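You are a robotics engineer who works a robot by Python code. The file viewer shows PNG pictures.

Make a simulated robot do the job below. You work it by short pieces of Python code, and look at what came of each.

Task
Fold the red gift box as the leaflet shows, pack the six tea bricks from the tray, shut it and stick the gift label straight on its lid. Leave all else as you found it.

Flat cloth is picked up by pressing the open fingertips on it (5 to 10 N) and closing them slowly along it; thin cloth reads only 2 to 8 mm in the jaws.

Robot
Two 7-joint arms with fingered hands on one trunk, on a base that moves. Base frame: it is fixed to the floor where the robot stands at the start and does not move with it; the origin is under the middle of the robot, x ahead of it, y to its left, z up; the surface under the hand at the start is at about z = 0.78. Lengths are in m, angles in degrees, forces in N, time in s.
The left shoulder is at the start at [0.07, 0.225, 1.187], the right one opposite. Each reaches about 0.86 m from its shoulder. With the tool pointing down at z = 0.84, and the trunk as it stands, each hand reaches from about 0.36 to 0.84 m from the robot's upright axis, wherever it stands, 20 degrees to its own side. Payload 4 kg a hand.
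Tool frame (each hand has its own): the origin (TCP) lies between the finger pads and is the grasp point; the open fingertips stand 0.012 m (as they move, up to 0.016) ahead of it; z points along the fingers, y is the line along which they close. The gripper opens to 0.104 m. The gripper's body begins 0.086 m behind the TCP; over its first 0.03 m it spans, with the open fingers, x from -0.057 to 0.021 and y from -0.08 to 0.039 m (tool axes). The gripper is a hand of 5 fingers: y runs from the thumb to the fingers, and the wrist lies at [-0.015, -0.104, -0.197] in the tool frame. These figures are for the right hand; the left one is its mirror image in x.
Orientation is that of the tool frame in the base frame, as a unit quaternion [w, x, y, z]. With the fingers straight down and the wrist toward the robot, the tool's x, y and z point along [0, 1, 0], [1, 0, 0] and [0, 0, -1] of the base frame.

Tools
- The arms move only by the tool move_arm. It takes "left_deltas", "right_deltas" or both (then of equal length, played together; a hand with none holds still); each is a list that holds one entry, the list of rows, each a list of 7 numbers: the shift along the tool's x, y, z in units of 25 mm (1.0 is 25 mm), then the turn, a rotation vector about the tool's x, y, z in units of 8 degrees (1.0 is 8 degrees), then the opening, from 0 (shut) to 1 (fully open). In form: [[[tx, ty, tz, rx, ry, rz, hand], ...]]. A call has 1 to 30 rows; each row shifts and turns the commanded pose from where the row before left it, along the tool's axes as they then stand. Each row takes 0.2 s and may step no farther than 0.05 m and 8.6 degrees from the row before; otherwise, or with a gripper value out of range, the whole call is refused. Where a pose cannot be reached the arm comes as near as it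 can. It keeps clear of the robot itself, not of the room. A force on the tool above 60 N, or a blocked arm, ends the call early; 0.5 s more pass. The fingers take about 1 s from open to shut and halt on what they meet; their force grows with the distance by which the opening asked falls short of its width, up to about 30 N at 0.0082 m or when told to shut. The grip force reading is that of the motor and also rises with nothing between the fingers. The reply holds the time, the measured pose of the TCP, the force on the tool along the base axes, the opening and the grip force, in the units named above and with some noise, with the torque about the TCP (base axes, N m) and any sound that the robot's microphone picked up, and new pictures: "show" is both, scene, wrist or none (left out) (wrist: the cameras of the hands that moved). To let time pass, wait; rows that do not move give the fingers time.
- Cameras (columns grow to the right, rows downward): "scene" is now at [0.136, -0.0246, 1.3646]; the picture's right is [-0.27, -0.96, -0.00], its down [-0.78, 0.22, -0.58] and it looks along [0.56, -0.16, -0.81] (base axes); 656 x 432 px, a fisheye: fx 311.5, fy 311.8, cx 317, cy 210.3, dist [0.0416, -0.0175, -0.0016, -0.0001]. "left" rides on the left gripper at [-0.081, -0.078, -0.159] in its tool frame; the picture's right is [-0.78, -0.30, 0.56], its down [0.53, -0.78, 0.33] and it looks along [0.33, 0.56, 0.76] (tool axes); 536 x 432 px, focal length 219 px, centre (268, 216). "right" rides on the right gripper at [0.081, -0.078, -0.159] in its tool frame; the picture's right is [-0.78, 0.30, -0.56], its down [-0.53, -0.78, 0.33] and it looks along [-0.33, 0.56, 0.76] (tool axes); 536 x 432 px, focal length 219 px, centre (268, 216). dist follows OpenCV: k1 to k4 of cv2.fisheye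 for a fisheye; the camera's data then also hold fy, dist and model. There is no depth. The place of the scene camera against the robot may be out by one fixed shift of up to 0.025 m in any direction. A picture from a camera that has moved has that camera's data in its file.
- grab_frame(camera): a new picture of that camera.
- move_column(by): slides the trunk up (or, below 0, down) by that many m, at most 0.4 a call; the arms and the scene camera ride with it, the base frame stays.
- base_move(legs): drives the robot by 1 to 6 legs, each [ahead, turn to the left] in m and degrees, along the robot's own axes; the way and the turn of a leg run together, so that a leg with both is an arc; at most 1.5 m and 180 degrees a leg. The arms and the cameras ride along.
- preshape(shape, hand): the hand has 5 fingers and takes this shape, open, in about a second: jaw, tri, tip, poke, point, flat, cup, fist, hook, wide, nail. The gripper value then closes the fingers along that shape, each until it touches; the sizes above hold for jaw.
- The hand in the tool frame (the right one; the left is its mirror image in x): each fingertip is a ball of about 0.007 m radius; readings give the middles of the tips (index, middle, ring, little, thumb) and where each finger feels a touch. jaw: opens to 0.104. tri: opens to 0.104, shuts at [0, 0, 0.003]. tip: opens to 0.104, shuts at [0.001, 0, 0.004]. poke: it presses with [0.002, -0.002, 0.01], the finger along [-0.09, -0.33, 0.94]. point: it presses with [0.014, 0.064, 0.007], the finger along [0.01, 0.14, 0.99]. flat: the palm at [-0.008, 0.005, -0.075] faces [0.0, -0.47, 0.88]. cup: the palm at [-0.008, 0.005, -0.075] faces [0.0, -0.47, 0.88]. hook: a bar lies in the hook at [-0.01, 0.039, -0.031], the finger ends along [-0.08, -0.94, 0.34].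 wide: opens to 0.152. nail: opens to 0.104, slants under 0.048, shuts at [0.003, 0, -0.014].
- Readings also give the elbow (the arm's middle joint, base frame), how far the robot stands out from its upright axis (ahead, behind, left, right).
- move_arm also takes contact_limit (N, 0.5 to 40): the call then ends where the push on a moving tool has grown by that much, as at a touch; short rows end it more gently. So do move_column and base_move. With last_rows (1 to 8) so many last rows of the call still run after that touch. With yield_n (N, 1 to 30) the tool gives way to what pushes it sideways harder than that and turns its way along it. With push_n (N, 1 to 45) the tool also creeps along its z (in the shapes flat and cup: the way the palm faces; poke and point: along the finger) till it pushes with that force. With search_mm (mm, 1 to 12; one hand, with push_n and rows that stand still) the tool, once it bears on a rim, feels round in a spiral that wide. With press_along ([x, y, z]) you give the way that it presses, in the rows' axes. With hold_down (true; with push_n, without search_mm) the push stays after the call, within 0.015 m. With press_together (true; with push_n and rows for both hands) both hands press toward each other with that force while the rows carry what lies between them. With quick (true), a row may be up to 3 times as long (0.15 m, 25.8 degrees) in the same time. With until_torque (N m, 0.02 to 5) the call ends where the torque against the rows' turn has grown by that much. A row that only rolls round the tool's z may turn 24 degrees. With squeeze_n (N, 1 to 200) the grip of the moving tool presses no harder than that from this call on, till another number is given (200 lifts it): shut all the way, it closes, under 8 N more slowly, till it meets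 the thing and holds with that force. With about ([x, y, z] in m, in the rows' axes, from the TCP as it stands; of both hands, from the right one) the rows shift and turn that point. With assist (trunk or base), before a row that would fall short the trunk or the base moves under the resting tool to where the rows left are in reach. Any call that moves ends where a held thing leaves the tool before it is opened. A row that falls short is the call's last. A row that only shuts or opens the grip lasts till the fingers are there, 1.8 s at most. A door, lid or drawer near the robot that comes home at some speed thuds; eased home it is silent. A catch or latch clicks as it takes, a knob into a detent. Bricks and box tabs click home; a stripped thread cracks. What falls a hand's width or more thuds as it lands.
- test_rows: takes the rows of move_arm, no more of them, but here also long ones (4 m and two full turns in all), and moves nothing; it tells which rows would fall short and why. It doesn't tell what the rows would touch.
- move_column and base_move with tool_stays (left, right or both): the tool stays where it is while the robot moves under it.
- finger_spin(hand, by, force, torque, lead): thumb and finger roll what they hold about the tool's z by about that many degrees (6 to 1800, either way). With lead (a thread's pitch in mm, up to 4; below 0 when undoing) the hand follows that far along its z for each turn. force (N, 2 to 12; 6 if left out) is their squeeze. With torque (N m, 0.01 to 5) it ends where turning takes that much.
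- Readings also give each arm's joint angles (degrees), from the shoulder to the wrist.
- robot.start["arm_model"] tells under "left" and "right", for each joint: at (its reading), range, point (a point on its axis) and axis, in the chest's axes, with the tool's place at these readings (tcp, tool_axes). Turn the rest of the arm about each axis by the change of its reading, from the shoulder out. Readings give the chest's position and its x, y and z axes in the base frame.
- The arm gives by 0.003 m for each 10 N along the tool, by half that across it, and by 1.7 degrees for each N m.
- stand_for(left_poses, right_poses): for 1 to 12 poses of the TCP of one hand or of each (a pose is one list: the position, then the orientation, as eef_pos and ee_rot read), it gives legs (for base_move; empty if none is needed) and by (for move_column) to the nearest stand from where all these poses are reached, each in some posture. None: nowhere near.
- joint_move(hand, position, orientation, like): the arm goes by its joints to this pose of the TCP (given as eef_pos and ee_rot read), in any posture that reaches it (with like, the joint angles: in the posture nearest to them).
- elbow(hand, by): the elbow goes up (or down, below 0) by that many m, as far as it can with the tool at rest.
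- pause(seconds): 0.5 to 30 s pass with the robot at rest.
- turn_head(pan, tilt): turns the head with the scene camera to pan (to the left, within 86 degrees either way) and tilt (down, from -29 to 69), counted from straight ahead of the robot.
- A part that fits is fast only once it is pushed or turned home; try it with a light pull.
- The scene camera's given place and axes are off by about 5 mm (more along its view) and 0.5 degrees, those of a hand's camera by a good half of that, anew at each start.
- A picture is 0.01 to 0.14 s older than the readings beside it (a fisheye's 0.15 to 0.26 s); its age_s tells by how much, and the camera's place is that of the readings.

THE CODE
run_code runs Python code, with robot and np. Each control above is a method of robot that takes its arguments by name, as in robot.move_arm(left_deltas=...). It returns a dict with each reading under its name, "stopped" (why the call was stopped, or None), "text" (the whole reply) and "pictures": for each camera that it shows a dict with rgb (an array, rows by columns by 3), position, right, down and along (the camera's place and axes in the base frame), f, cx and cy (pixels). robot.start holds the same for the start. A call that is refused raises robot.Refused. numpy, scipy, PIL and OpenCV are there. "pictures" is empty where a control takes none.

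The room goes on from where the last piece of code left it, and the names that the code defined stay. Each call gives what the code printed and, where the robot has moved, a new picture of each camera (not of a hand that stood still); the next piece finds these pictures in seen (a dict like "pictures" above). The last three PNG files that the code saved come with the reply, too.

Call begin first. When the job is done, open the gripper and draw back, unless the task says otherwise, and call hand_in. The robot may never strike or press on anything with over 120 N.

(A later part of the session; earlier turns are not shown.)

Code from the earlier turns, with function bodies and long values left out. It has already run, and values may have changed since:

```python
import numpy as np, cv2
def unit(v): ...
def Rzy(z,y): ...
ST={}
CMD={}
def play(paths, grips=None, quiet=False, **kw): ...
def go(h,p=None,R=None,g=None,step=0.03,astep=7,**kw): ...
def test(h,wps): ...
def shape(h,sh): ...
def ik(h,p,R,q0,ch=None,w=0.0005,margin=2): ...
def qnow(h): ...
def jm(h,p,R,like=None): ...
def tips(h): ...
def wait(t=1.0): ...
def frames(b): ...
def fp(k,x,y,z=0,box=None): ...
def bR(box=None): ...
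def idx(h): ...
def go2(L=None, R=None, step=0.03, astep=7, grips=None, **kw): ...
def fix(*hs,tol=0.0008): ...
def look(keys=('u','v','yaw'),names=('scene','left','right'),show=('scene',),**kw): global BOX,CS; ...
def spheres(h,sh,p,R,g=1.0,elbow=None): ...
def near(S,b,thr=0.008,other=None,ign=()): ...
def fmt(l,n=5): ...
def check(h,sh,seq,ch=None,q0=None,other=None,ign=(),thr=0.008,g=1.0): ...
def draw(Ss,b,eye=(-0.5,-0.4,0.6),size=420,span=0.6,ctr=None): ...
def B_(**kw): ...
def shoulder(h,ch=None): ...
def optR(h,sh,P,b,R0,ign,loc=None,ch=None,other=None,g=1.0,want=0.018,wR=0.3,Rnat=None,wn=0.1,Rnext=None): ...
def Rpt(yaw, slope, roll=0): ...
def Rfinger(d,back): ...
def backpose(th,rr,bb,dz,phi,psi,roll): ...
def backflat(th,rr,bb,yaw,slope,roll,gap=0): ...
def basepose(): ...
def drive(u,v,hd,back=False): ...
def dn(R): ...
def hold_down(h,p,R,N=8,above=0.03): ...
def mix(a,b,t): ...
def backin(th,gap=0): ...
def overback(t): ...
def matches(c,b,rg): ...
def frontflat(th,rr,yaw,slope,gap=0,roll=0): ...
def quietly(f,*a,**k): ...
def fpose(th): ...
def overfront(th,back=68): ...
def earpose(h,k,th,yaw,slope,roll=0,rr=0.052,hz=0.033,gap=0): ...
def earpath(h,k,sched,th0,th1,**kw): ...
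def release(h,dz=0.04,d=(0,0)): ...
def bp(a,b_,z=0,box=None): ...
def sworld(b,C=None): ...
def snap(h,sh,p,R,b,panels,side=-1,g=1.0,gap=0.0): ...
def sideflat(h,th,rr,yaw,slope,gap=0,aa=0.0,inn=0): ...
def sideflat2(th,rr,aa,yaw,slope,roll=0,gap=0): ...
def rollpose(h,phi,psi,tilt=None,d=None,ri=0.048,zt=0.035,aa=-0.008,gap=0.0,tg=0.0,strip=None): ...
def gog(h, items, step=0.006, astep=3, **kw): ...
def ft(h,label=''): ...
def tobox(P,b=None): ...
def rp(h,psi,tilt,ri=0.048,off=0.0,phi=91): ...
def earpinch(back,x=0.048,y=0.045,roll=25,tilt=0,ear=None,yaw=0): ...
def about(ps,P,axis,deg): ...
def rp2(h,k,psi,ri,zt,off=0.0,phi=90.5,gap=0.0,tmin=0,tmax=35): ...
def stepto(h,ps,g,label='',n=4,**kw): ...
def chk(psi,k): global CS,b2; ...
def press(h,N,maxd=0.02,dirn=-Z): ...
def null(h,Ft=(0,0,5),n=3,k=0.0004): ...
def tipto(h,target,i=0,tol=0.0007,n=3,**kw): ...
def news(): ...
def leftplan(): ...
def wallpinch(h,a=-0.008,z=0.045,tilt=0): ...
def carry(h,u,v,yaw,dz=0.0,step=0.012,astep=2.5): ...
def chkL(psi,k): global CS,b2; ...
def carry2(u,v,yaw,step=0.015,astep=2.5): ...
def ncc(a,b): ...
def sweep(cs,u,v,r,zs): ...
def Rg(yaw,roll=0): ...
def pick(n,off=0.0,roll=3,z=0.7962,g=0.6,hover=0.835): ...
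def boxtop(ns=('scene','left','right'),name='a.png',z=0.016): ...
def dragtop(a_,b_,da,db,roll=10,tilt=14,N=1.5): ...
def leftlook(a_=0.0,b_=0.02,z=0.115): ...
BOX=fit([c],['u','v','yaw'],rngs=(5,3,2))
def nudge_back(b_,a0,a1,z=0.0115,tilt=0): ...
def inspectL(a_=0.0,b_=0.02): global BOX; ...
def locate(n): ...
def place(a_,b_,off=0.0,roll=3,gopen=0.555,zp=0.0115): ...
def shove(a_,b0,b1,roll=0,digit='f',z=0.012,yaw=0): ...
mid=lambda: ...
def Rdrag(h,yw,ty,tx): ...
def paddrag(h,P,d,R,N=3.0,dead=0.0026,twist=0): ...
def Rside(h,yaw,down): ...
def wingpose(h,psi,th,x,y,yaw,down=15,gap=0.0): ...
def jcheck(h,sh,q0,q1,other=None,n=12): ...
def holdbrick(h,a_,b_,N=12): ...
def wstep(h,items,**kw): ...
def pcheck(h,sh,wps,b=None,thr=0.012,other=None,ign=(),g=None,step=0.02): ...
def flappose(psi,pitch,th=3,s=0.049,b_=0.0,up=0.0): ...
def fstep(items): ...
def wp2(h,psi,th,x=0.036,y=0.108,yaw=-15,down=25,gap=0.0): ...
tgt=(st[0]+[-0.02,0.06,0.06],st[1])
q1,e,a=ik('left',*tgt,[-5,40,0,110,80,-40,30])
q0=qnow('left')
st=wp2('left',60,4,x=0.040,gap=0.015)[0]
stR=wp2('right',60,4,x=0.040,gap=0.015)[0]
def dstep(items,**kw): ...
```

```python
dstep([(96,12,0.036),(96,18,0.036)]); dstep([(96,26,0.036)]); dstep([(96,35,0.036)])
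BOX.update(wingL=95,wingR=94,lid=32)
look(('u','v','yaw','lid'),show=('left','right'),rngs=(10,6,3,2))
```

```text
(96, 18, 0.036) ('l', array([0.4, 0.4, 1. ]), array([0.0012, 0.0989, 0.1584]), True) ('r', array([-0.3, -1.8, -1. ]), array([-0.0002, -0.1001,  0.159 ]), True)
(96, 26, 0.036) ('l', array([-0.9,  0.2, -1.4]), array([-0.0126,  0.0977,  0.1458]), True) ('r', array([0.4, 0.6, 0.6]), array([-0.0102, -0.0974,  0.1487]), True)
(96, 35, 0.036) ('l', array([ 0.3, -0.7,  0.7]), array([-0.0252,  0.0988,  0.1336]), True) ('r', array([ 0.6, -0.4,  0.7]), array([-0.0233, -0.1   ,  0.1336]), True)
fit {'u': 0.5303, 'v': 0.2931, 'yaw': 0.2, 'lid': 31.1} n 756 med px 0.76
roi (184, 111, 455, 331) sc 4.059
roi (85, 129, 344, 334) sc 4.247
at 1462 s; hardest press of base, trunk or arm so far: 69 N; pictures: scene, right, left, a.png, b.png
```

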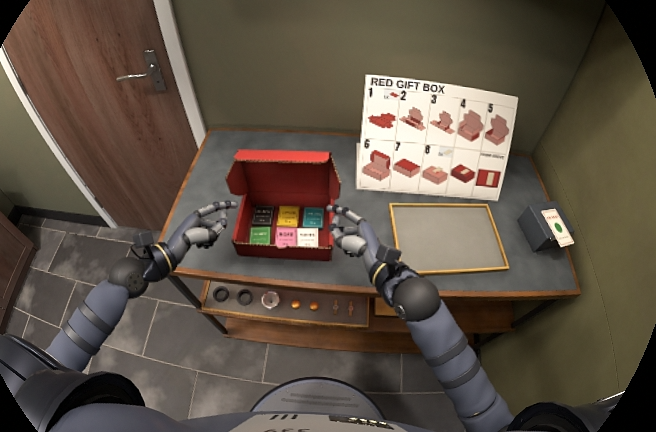

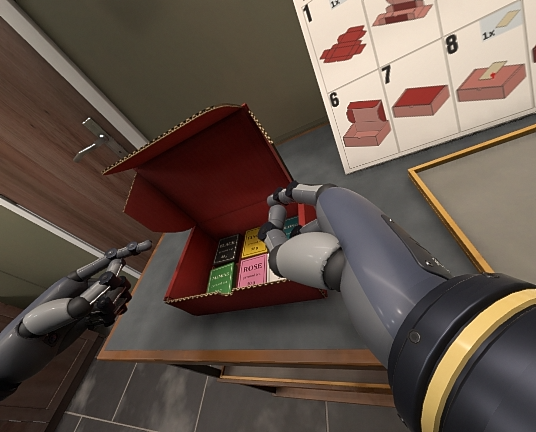

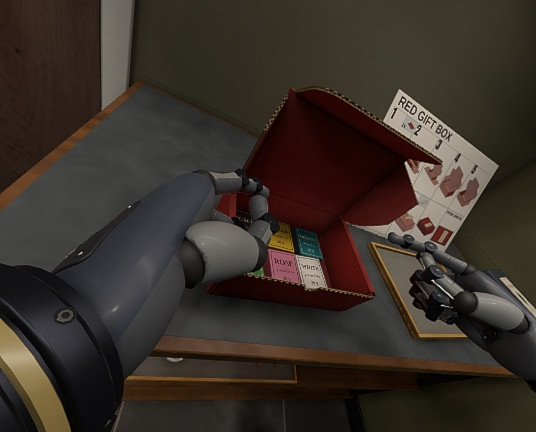

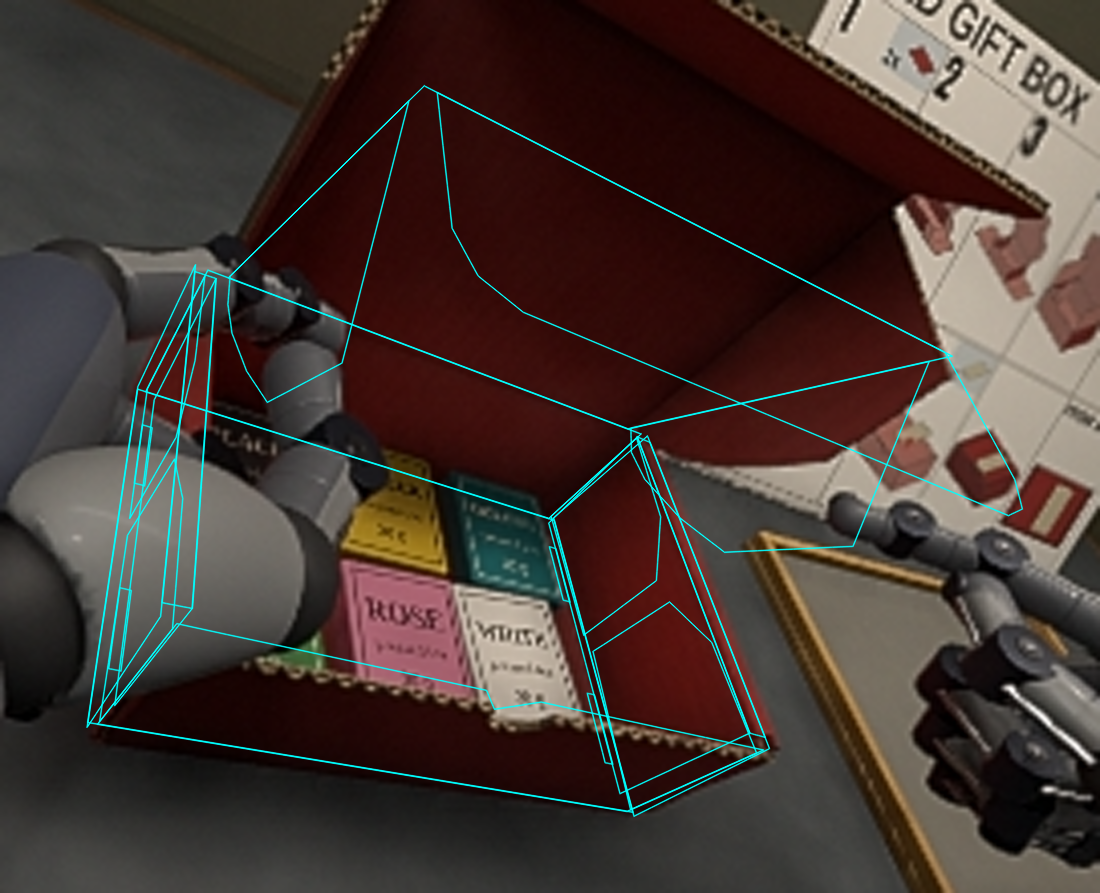

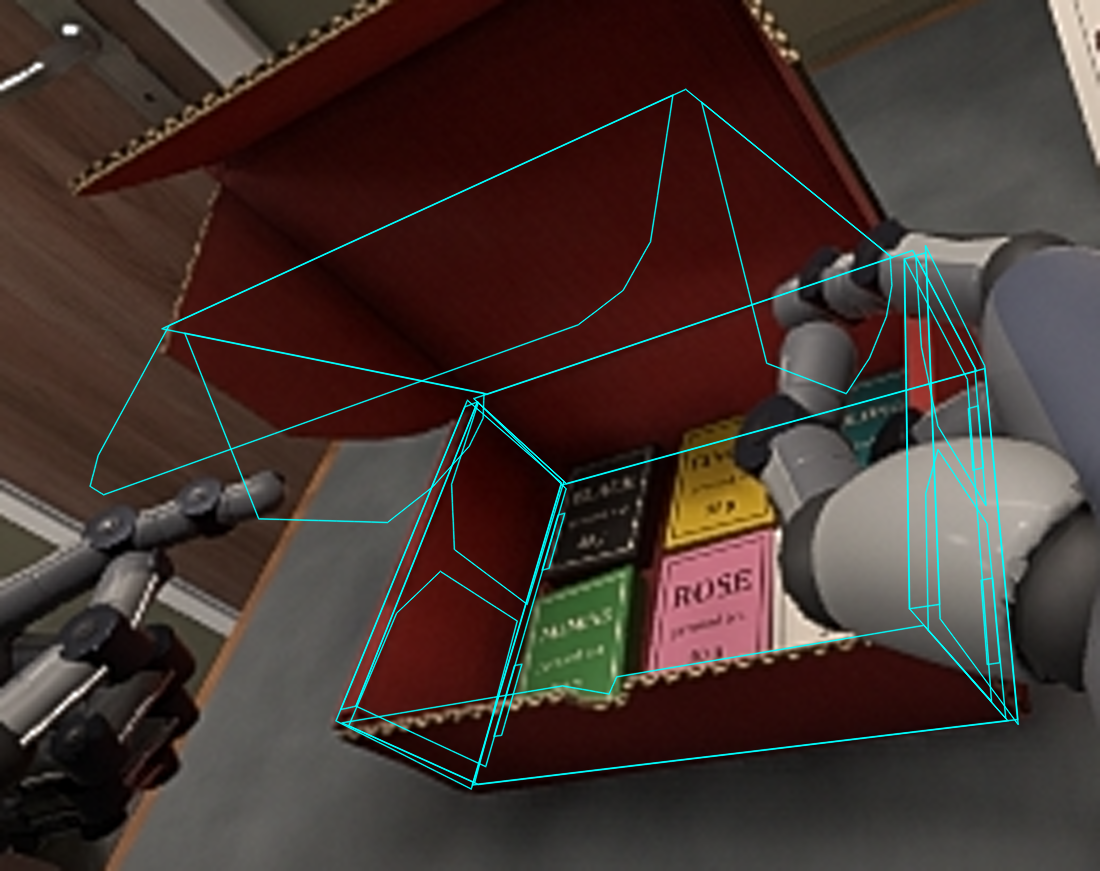

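```python
go2((CMD['left'][0]+[-0.01,0.07,0.02],CMD['left'][1]),(CMD['right'][0]+[-0.01,-0.07,0.02],CMD['right'][1]),quiet=True)
BOX.update(wingL=68,wingR=68,lid=4,yaw=1.2)
look(('u','v','yaw','lid','wingL','wingR','flap','front'),show=('scene',),rngs=(8,6,3,2))
def cornerpose(h,psi,th,x=0.036,y=0.10,d=0.016,pitch=15,gap=0.0,gf=0.0):
    n='R' if h=='right' else 'L'; s=1 if h=='right' else -1
    b=B_(wingL=psi,wingR=psi,lid=th+90-BOX['back']); e1=frames(b)['lid'][:3,0]
    Tp=fp('wing'+n,x,s*y,-0.0095-gap,b); Fp=fp('lid',y,-s*(0.0965-d),-0.0095-gf,b)
    yv=unit(Fp-Tp); D=np.linalg.norm(Fp-Tp); z0=np.cross(s*e1,yv); z=z0*np.cos(np.radians(pitch))-e1*np.sin(np.radians(pitch))
    R=Rzy(z,yv); g=float(np.clip((D-0.015)/0.104,0,1))
    return (Tp+yv*(0.008+0.052*g)-R[:,2]*0.003,R),b,g
for h in('right','left'):
  for pitch in(0,20):
    print(h,pitch); check(h,'tri',[cornerpose(h,ps,th,pitch=pitch) for ps,th in[(68,4),(96,4),(96,30),(96,62)]],thr=0.008)
print(ST['stands out'],ST['chest position'])
```

```text
fit {'u': 0.5287, 'v': 0.2929, 'yaw': 1.2, 'lid': 3.7, 'wingL': 62.8, 'wingR': 70.9, 'flap': 63.5, 'front': 84.8} n 1281 med px 0.60
roi (202, 130, 360, 282) sc 6.962
right 0
0 ik 9mm [ 62   0 -44   7 130 -90 -27] | lid/index3:0 lid/middle3:0 wingR/thumb3:1
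1 ik 0mm [ 41  14 -39  52 130 -61 -14] | lid/middle3:1 lid/index3:1 wingR/thumb3:1
2 ik 0mm [ 33  14 -33  59 129 -63 -40] | lid/index3:1 lid/middle3:1 wingR/thumb3:1
3 ik 0mm [ 28  12 -28  57 128 -72 -77] | lid/middle3:1 lid/index3:1 wingR/thumb3:1 stripR/thumb3:6 sideR/thumb3:6
right 20
0 ik 0mm [ 54   0 -10  34  82 -89 -20] | lid/index3:-2 wingR/thumb3:1 lid/middle3:2
1 ik 0mm [ 34   0  -6  67  75 -75  -1] | lid/index3:-1 wingR/thumb3:1 lid/middle3:2
2 ik 0mm [ 21  -1  -4  81  78 -70 -26] | lid/index3:-1 wingR/thumb3:1 lid/middle3:2
3 ik 0mm [ 12  -5   1  81  89 -71 -71] | lid/index3:-1 wingR/thumb3:1 lid/middle3:2 stripR/thumb3:6 innR/thumb3:6
left 0
0 ik 19mm [  62   21  -54    7  142 -105  -29] | lid/middle3:0 lid/index3:0 wingL/thumb3:1
1 ik 0mm [ 46  34 -47  40 150 -80 -22] | lid/index3:1 lid/middle3:1 wingL/thumb3:1
2 ik 0mm [ 37  37 -39  49 151 -81 -48] | lid/index3:1 lid/middle3:1 wingL/thumb3:1
3 ik 0mm [ 32  34 -34  46 149 -90 -83] | lid/middle3:1 lid/index3:1 wingL/thumb3:1 stripL/thumb3:6 sideL/thumb3:6
left 20
0 ik 0mm [  66   20  -36    7  111 -103  -39] | lid/index3:-2 wingL/thumb3:1 lid/middle3:2
1 ik 0mm [ 38  35 -24  59 117 -75 -13] | lid/index3:-1 wingL/thumb3:1 lid/middle3:2
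2 ik 0mm [ 22  35 -12  73 119 -69 -38] | lid/index3:-1 wingL/thumb3:1 lid/middle3:2
3 ik 0mm [ 11  28  -1  73 123 -75 -77] | lid/index3:-1 wingL/thumb3:1 lid/middle3:2 stripL/thumb3:6 innL/thumb3:6
[0.515, 0.27, 0.575, 0.454] [-0.0071  0.1809  1.2236]
at 1463 s; hardest press of base, trunk or arm so far: 69 N; pictures: scene, right, left, a.png
```

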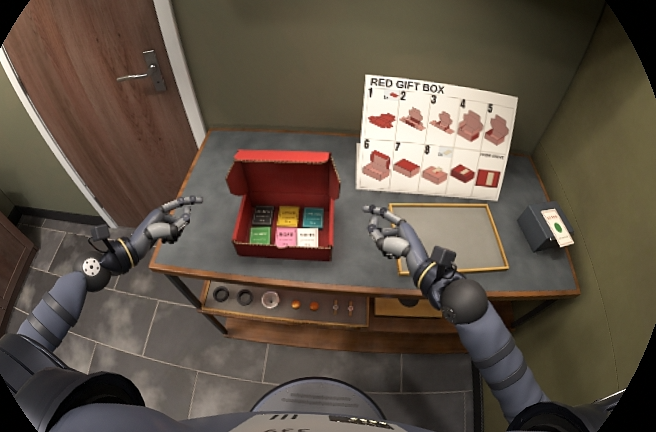

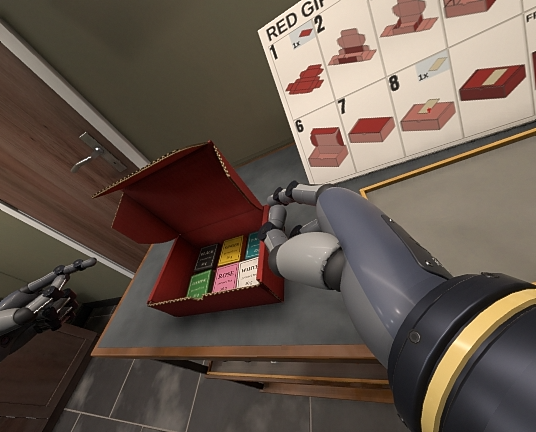

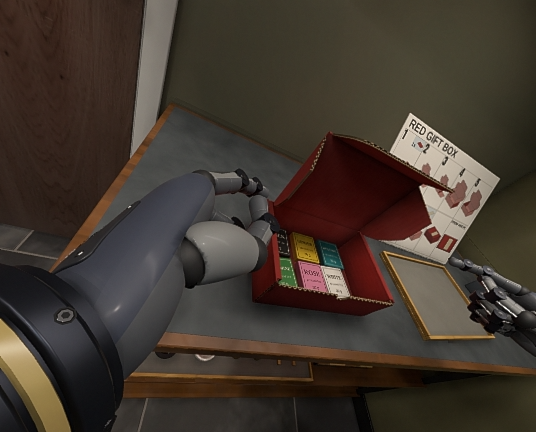

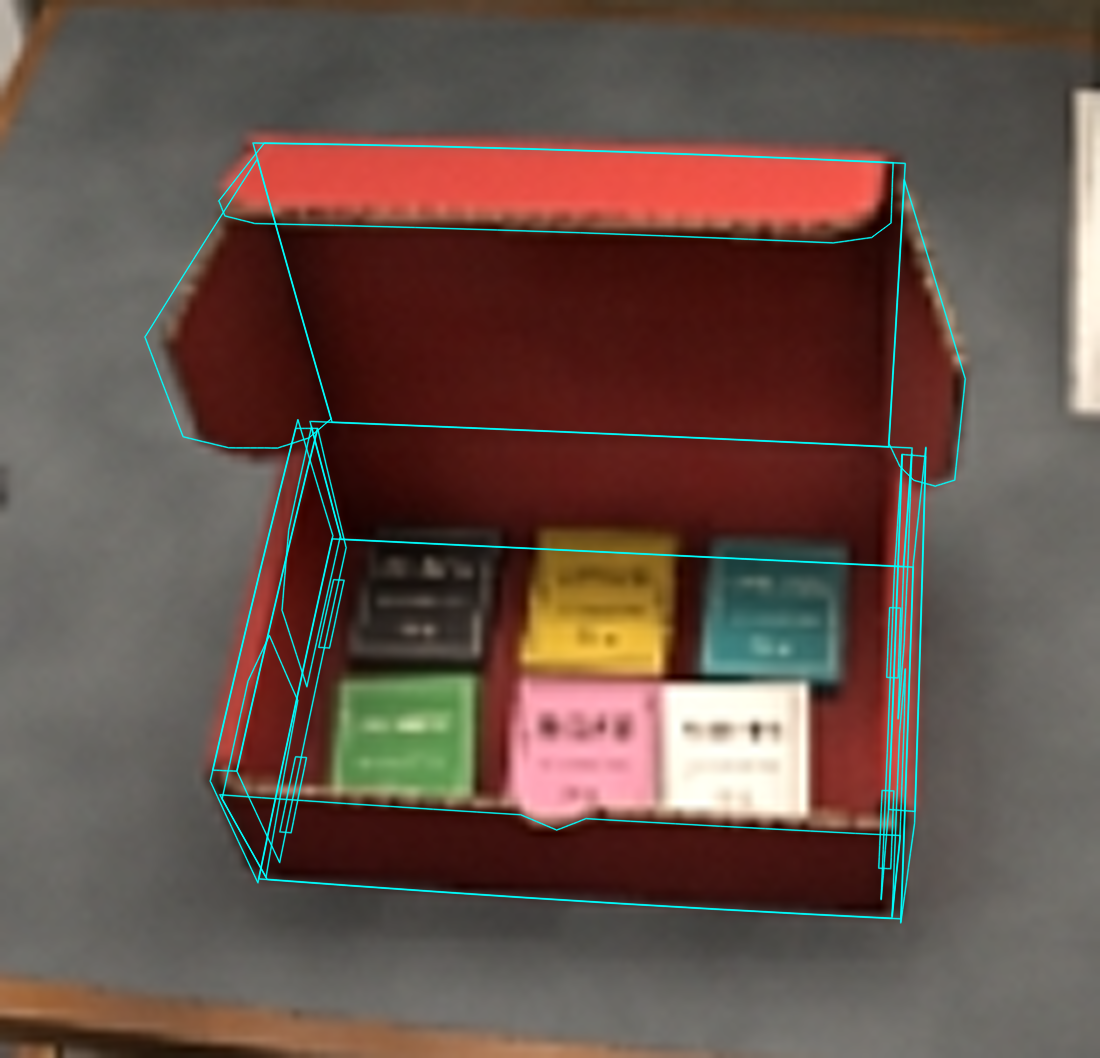

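```python
BOX.update(wingL=70,front=85.5)
go2((CMD['left'][0]+[0,0.04,0.04],CMD['left'][1]),(CMD['right'][0]+[0,-0.04,0.04],CMD['right'][1]),quiet=True)
shape('left','tri'); shape('right','tri')
W={}
for h in('left','right'):
    s=1 if h=='left' else -1
    ps,b,g=cornerpose(h,96,4,pitch=18,gf=0.005)
    W[h]=[(ps[0]+bR()@[-0.01,s*0.075,0.02],ps[1]),(ps[0]+bR()@[0,s*0.035,0],ps[1])]
    print(g); pcheck(h,'tri',W[h],g=g,thr=0.02)
    for o_ in(0.025,0.017,0.008): print(o_,fmt(near(spheres(h,'tri',ps[0]+bR()@[0,s*o_,0],ps[1],g),B_(wingL=70 if o_>0.016 else 83,wingR=70 if o_>0.016 else 83),0.008)))
    test(h,W[h]+[cornerpose(h,96,th,pitch=18)[0] for th in(4,30,62)])
```

```text
t=1464.8 | L p=[0.4306 0.4892 0.9629] F=[ 0.  -0.1 -0.5] op=0.0934 err=[ 0.1 -1.4 -0. ] 0.1deg
t=1465.7 | R p=[0.4366 0.0933 0.9645] F=[ 0.6  1.  -0.6] op=0.0971 err=[0.2 2.1 1.3] 0.2deg
0.39126037816979553
left ik 0mm margin 31 [ 38  35 -18  54 115 -80 -14] lid/index3@10:11
0.025 lid/index3:5 wingL/index3:5 wingL/thumb3:7
0.017 wingL/thumb3:-0 lid/index3:3 wingL/index3:4 lid/middle3:6 wingL/middle3:6
0.008 wingL/thumb3:0 lid/index3:3 lid/middle3:6 wingL/middle3:7 wingL/index3:8
every row is in reach
left fingertips at the last pose, as now bent (base frame): [[0.594, 0.214, 0.934], [0.611, 0.214, 0.927], [0.612, 0.3, 0.899], [0.624, 0.307, 0.897], [0.566, 0.277, 0.836]]
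0.39126037816979475
right ik 0mm margin 18 [ 39  20 -33  67 106 -57  -1] lid/index3@10:11
0.025 wingR/index3:5 lid/index3:5 wingR/thumb3:7
0.017 wingR/thumb3:-0 lid/index3:3 wingR/index3:4 wingR/middle3:6 lid/middle3:6
0.008 wingR/thumb3:0 lid/index3:3 lid/middle3:6 wingR/middle3:7 wingR/index3:8
every row is in reach
right fingertips at the last pose, as now bent (base frame): [[0.565, 0.092, 0.934], [0.58, 0.084, 0.927], [0.542, 0.006, 0.899], [0.548, -0.005, 0.898], [0.511, 0.051, 0.839]]
at 1466 s; hardest press of base, trunk or arm so far: 69 N; pictures: scene, right, left
```

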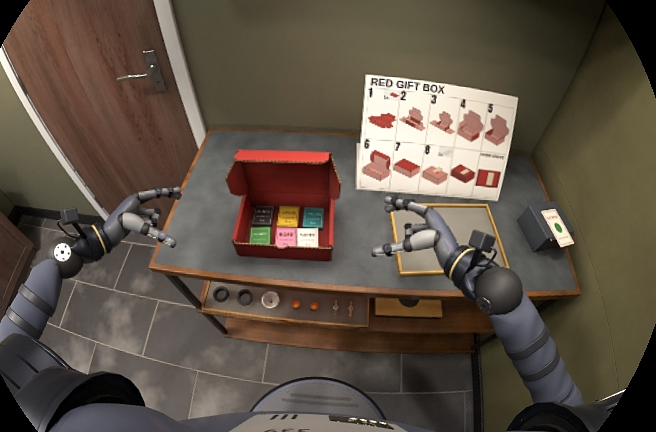

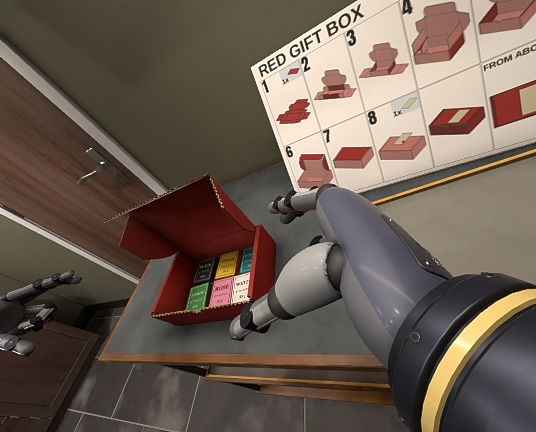

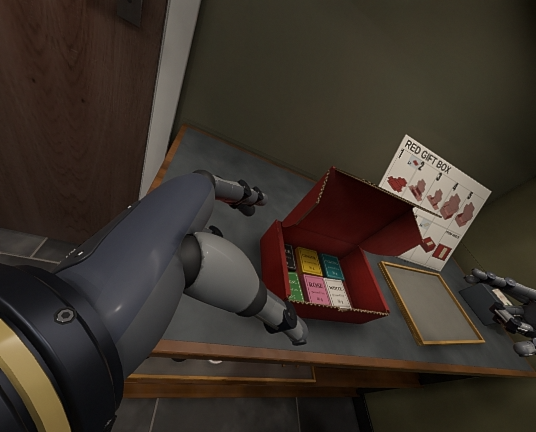

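```python
GC=0.39
play({h:[CMD[h]] for h in W},{h:GC for h in W},quiet=True,squeeze_n=30)
go2(W['left'],W['right'],quiet=True); fix('left','right')
def avgtips(n=4):
    A_={h:[] for h in('left','right')}; Lc={h:[] for h in A_}
    for i in range(n):
        quietly(wait,0.5)
        for h in A_: A_[h].append(tobox(tips(h))); Lc[h].append(np.array(ST[h+'_fingertips']))
    return {h:np.mean(A_[h],0) for h in A_},{h:np.mean(Lc[h],0) for h in A_}
TB,TL=avgtips()
for h in TB: print(h,TB[h][[0,1,4]],TL[h][[0,1,4]],sep='\n')
look(('u','v','yaw','lid','wingL','wingR'),show=('left','right'),rngs=(4,3,2))
```

```text
t=1471.0 | L p=[0.5808 0.4233 0.9493] F=[ 0.6  0.8 -0.1] op=0.0400 err=[-0.4  0.4  0.3] 0.1deg
left
[[0.0762 0.1125 0.1759]
 [0.0801 0.118  0.1601]
 [0.0287 0.1379 0.1656]]
[[-0.0081  0.0266  0.0046]
 [ 0.0091  0.027   0.0037]
 [-0.0001 -0.0276  0.0024]]
right
[[ 0.0767 -0.1112  0.1759]
 [ 0.0798 -0.1169  0.1589]
 [ 0.0289 -0.1363  0.1642]]
[[ 0.0092  0.027   0.0047]
 [-0.009   0.0266  0.0043]
 [-0.0003 -0.0274  0.0031]]
fit {'u': 0.5287, 'v': 0.2928, 'yaw': 1.6, 'lid': 3.5, 'wingL': 71.3, 'wingR': 72.8} n 1228 med px 0.66
roi (185, 171, 425, 432) sc 4.215
roi (114, 179, 347, 432) sc 4.348
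at 1473 s; hardest press of base, trunk or arm so far: 69 N; pictures: scene, right, left, a.png, b.png
```

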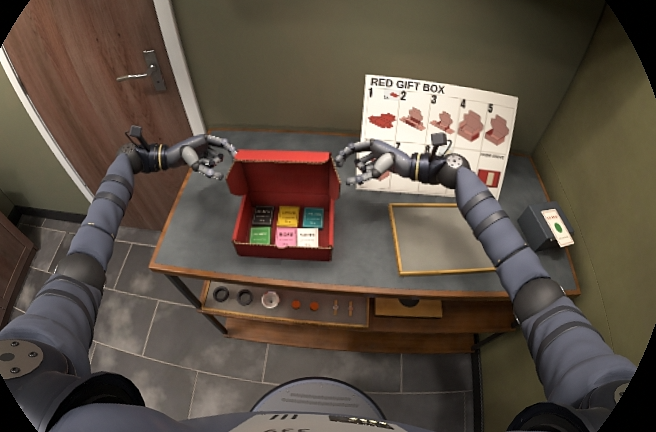

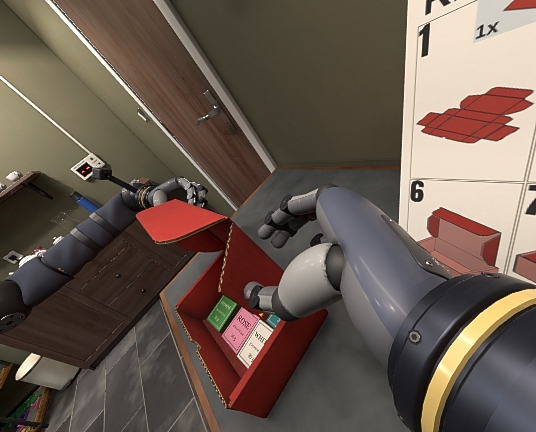

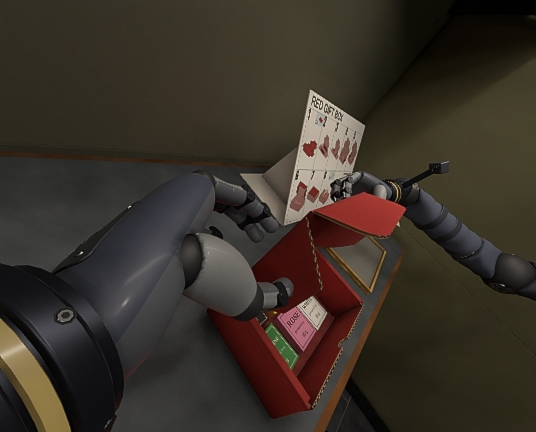

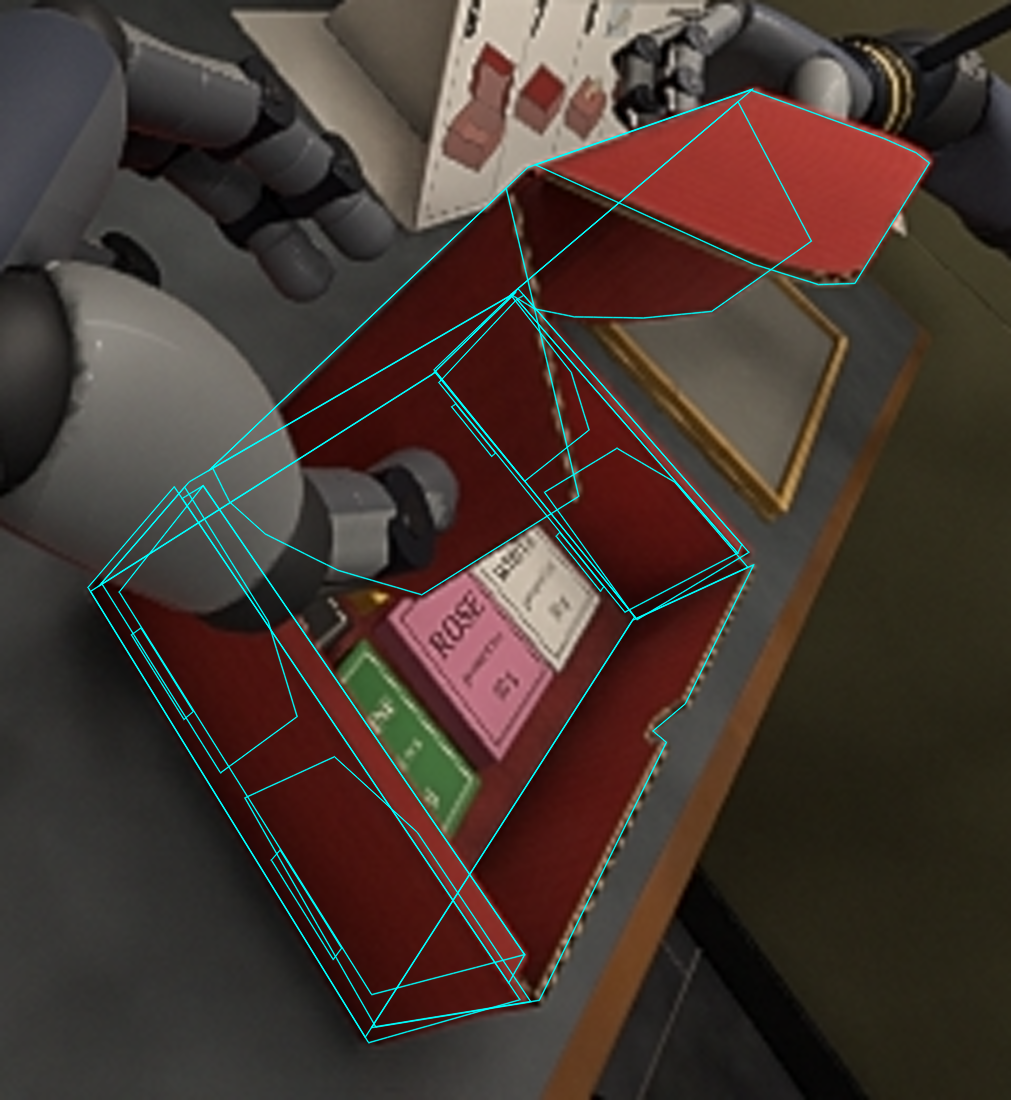

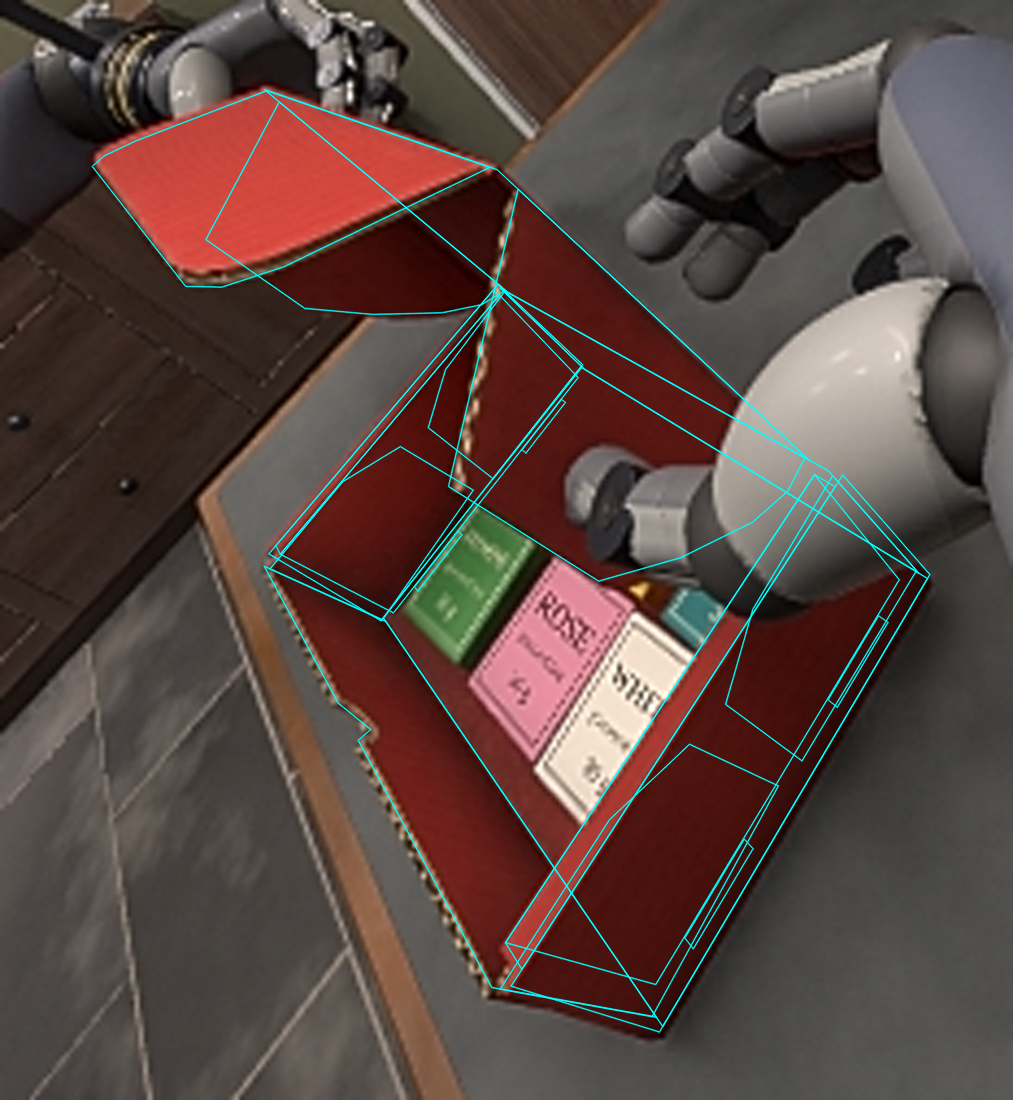

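```python
OFF={'left':0.004,'right':0.004}
def cpose(h,th):
    s=1 if h=='left' else -1; ps,b,g=cornerpose(h,96,th,pitch=18,gf=0.005); return (ps[0]+bR()@[0,s*OFF[h],0],ps[1])
def cstep(ths,step=0.004):
    go2([cpose('left',t) for t in ths],[cpose('right',t) for t in ths],step=step,astep=2,quiet=True)
    play({h:[CMD[h]]*2 for h in('left','right')},quiet=True)
    for h in('left','right'): print(ths[-1],h[0],np.round(ST[h+'_force'],1),'idx',tobox(tips(h))[0],'thumb',tobox(tips(h))[4],[int(t is not None) for t in ST.get(h+'_touch') or []] if 'left_touch' in ST['text'] or 'right_touch' in ST['text'] else '')
    news()
cstep([4])
BOX.update(wingL=90,wingR=90)
look(('u','v','yaw','lid','wingL','wingR'),show=('left','right'),rngs=(6,4,3,2))
```

```text
4 l [-0.3  1.2 -0.6] idx [0.0772 0.0825 0.1761] thumb [0.0286 0.1074 0.1648] [0, 0, 0, 0, 1]
4 r [ 0.4 -1.5  0.1] idx [ 0.0764 -0.0798  0.1761] thumb [ 0.0282 -0.1045  0.1644] [0, 0, 0, 0, 1]
fit {'u': 0.5282, 'v': 0.2925, 'yaw': 1.7, 'lid': 2.5, 'wingL': 88.8, 'wingR': 91.2} n 1228 med px 0.75
roi (165, 173, 421, 432) sc 4.247
roi (117, 180, 367, 432) sc 4.365
at 1476 s; hardest press of base, trunk or arm so far: 69 N; pictures: scene, right, left, a.png, b.png
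```

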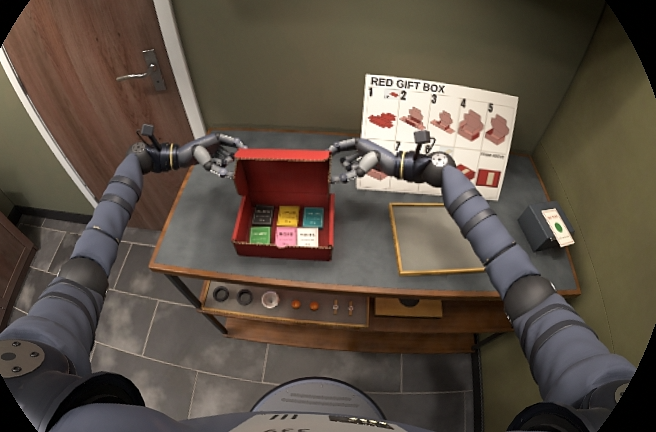

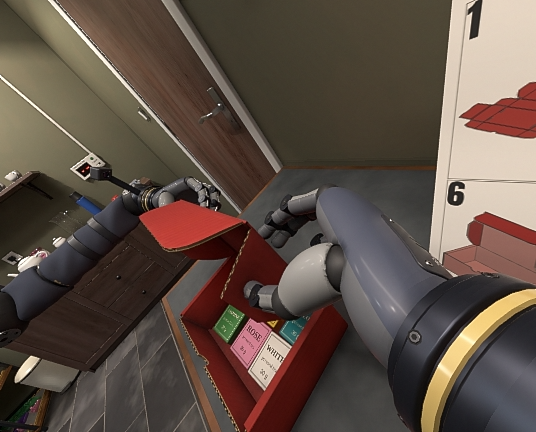

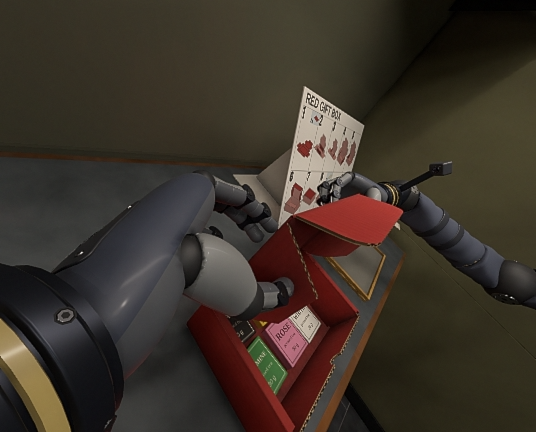

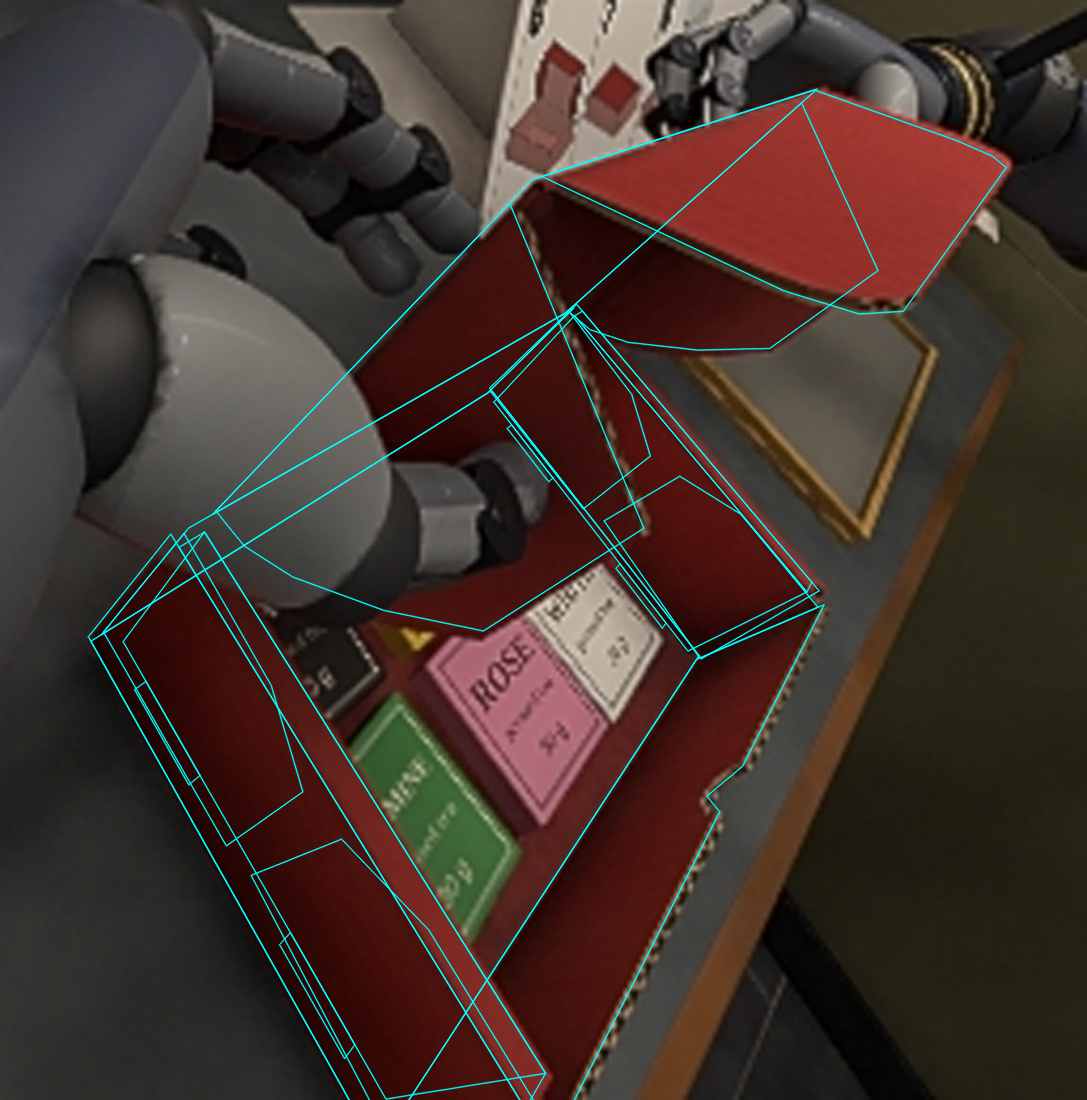

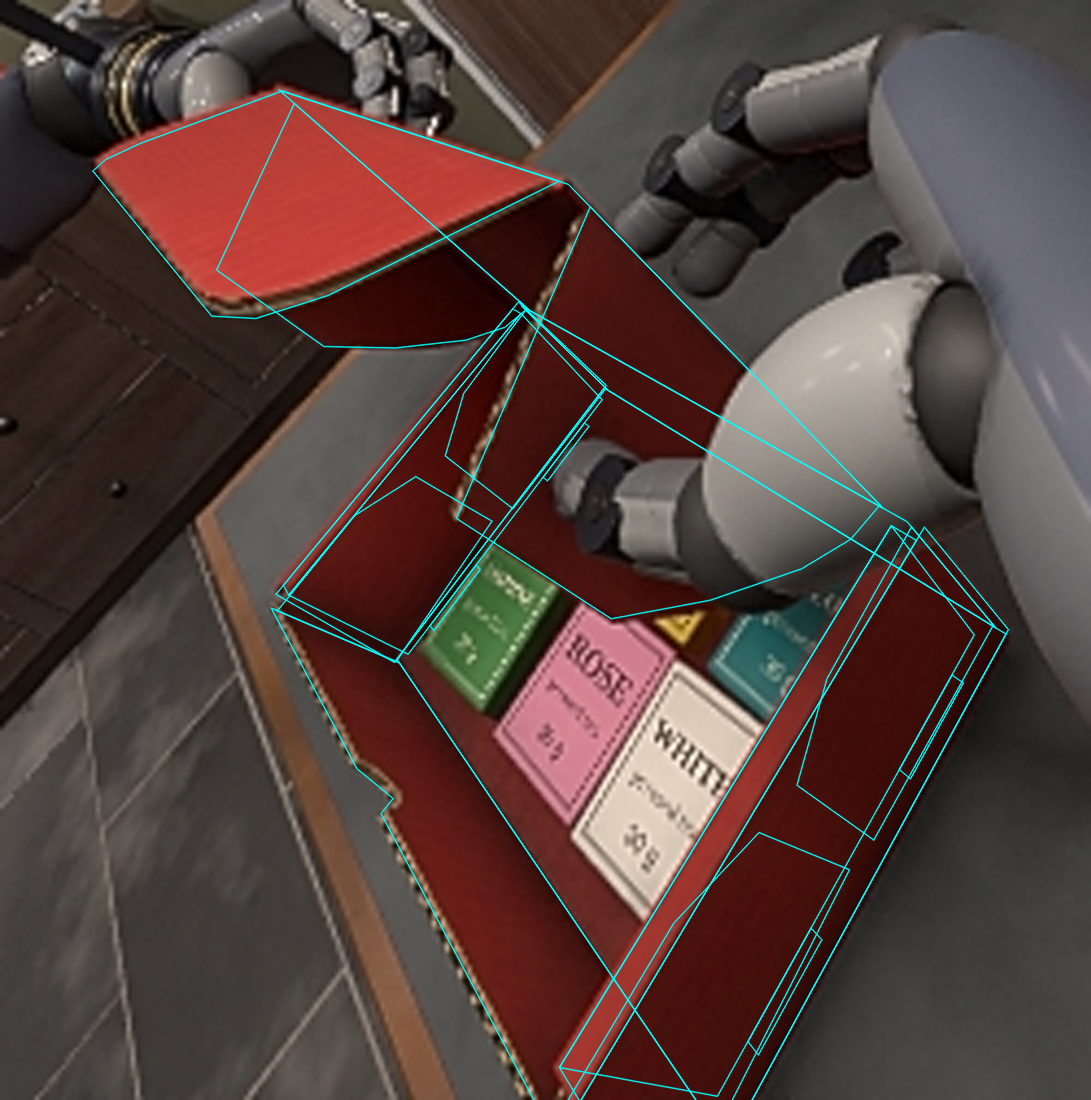

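```python
OFF={'left':-0.0005,'right':0.0005}
cstep([4]); cstep([10,16]); cstep([22,28])
BOX.update(wingL=95,wingR=95,lid=24)
look(('u','v','yaw','lid','wingL','wingR'),show=('left','right'),rngs=(10,6,4,3,2))
```

```text
4 l [-0.2  1.1  0.3] idx [0.0787 0.0782 0.1762] thumb [0.0303 0.1043 0.1657] [0, 0, 0, 0, 1]
4 r [ 0.7 -1.8  0.2] idx [ 0.0755 -0.0763  0.1754] thumb [ 0.0271 -0.101   0.1643] [0, 0, 0, 0, 1]
16 l [0.4 1.9 0.1] idx [0.0578 0.0787 0.1745] thumb [0.0117 0.1036 0.1546] [1, 0, 0, 0, 1]
16 r [ 0.2 -0.   1.1] idx [ 0.055  -0.0761  0.1763] thumb [ 0.0092 -0.1026  0.1548] [0, 0, 0, 0, 1]
28 l [ 0.4  1.1 -0.5] idx [0.0348 0.078  0.1699] thumb [-0.0064  0.1035  0.1393] [1, 0, 0, 0, 1]
28 r [ 0.1 -0.5  1.6] idx [ 0.0325 -0.0745  0.1689] thumb [-0.009  -0.1     0.1382] [1, 0, 0, 0, 1]
fit {'u': 0.5263, 'v': 0.2925, 'yaw': 1.5, 'lid': 22.8, 'wingL': 94.3, 'wingR': 101.4} n 1158 med px 0.71
roi (177, 168, 420, 432) sc 4.167
roi (120, 176, 354, 432) sc 4.297
at 1483 s; hardest press of base, trunk or arm so far: 69 N; pictures: scene, right, left, a.png, b.png
```

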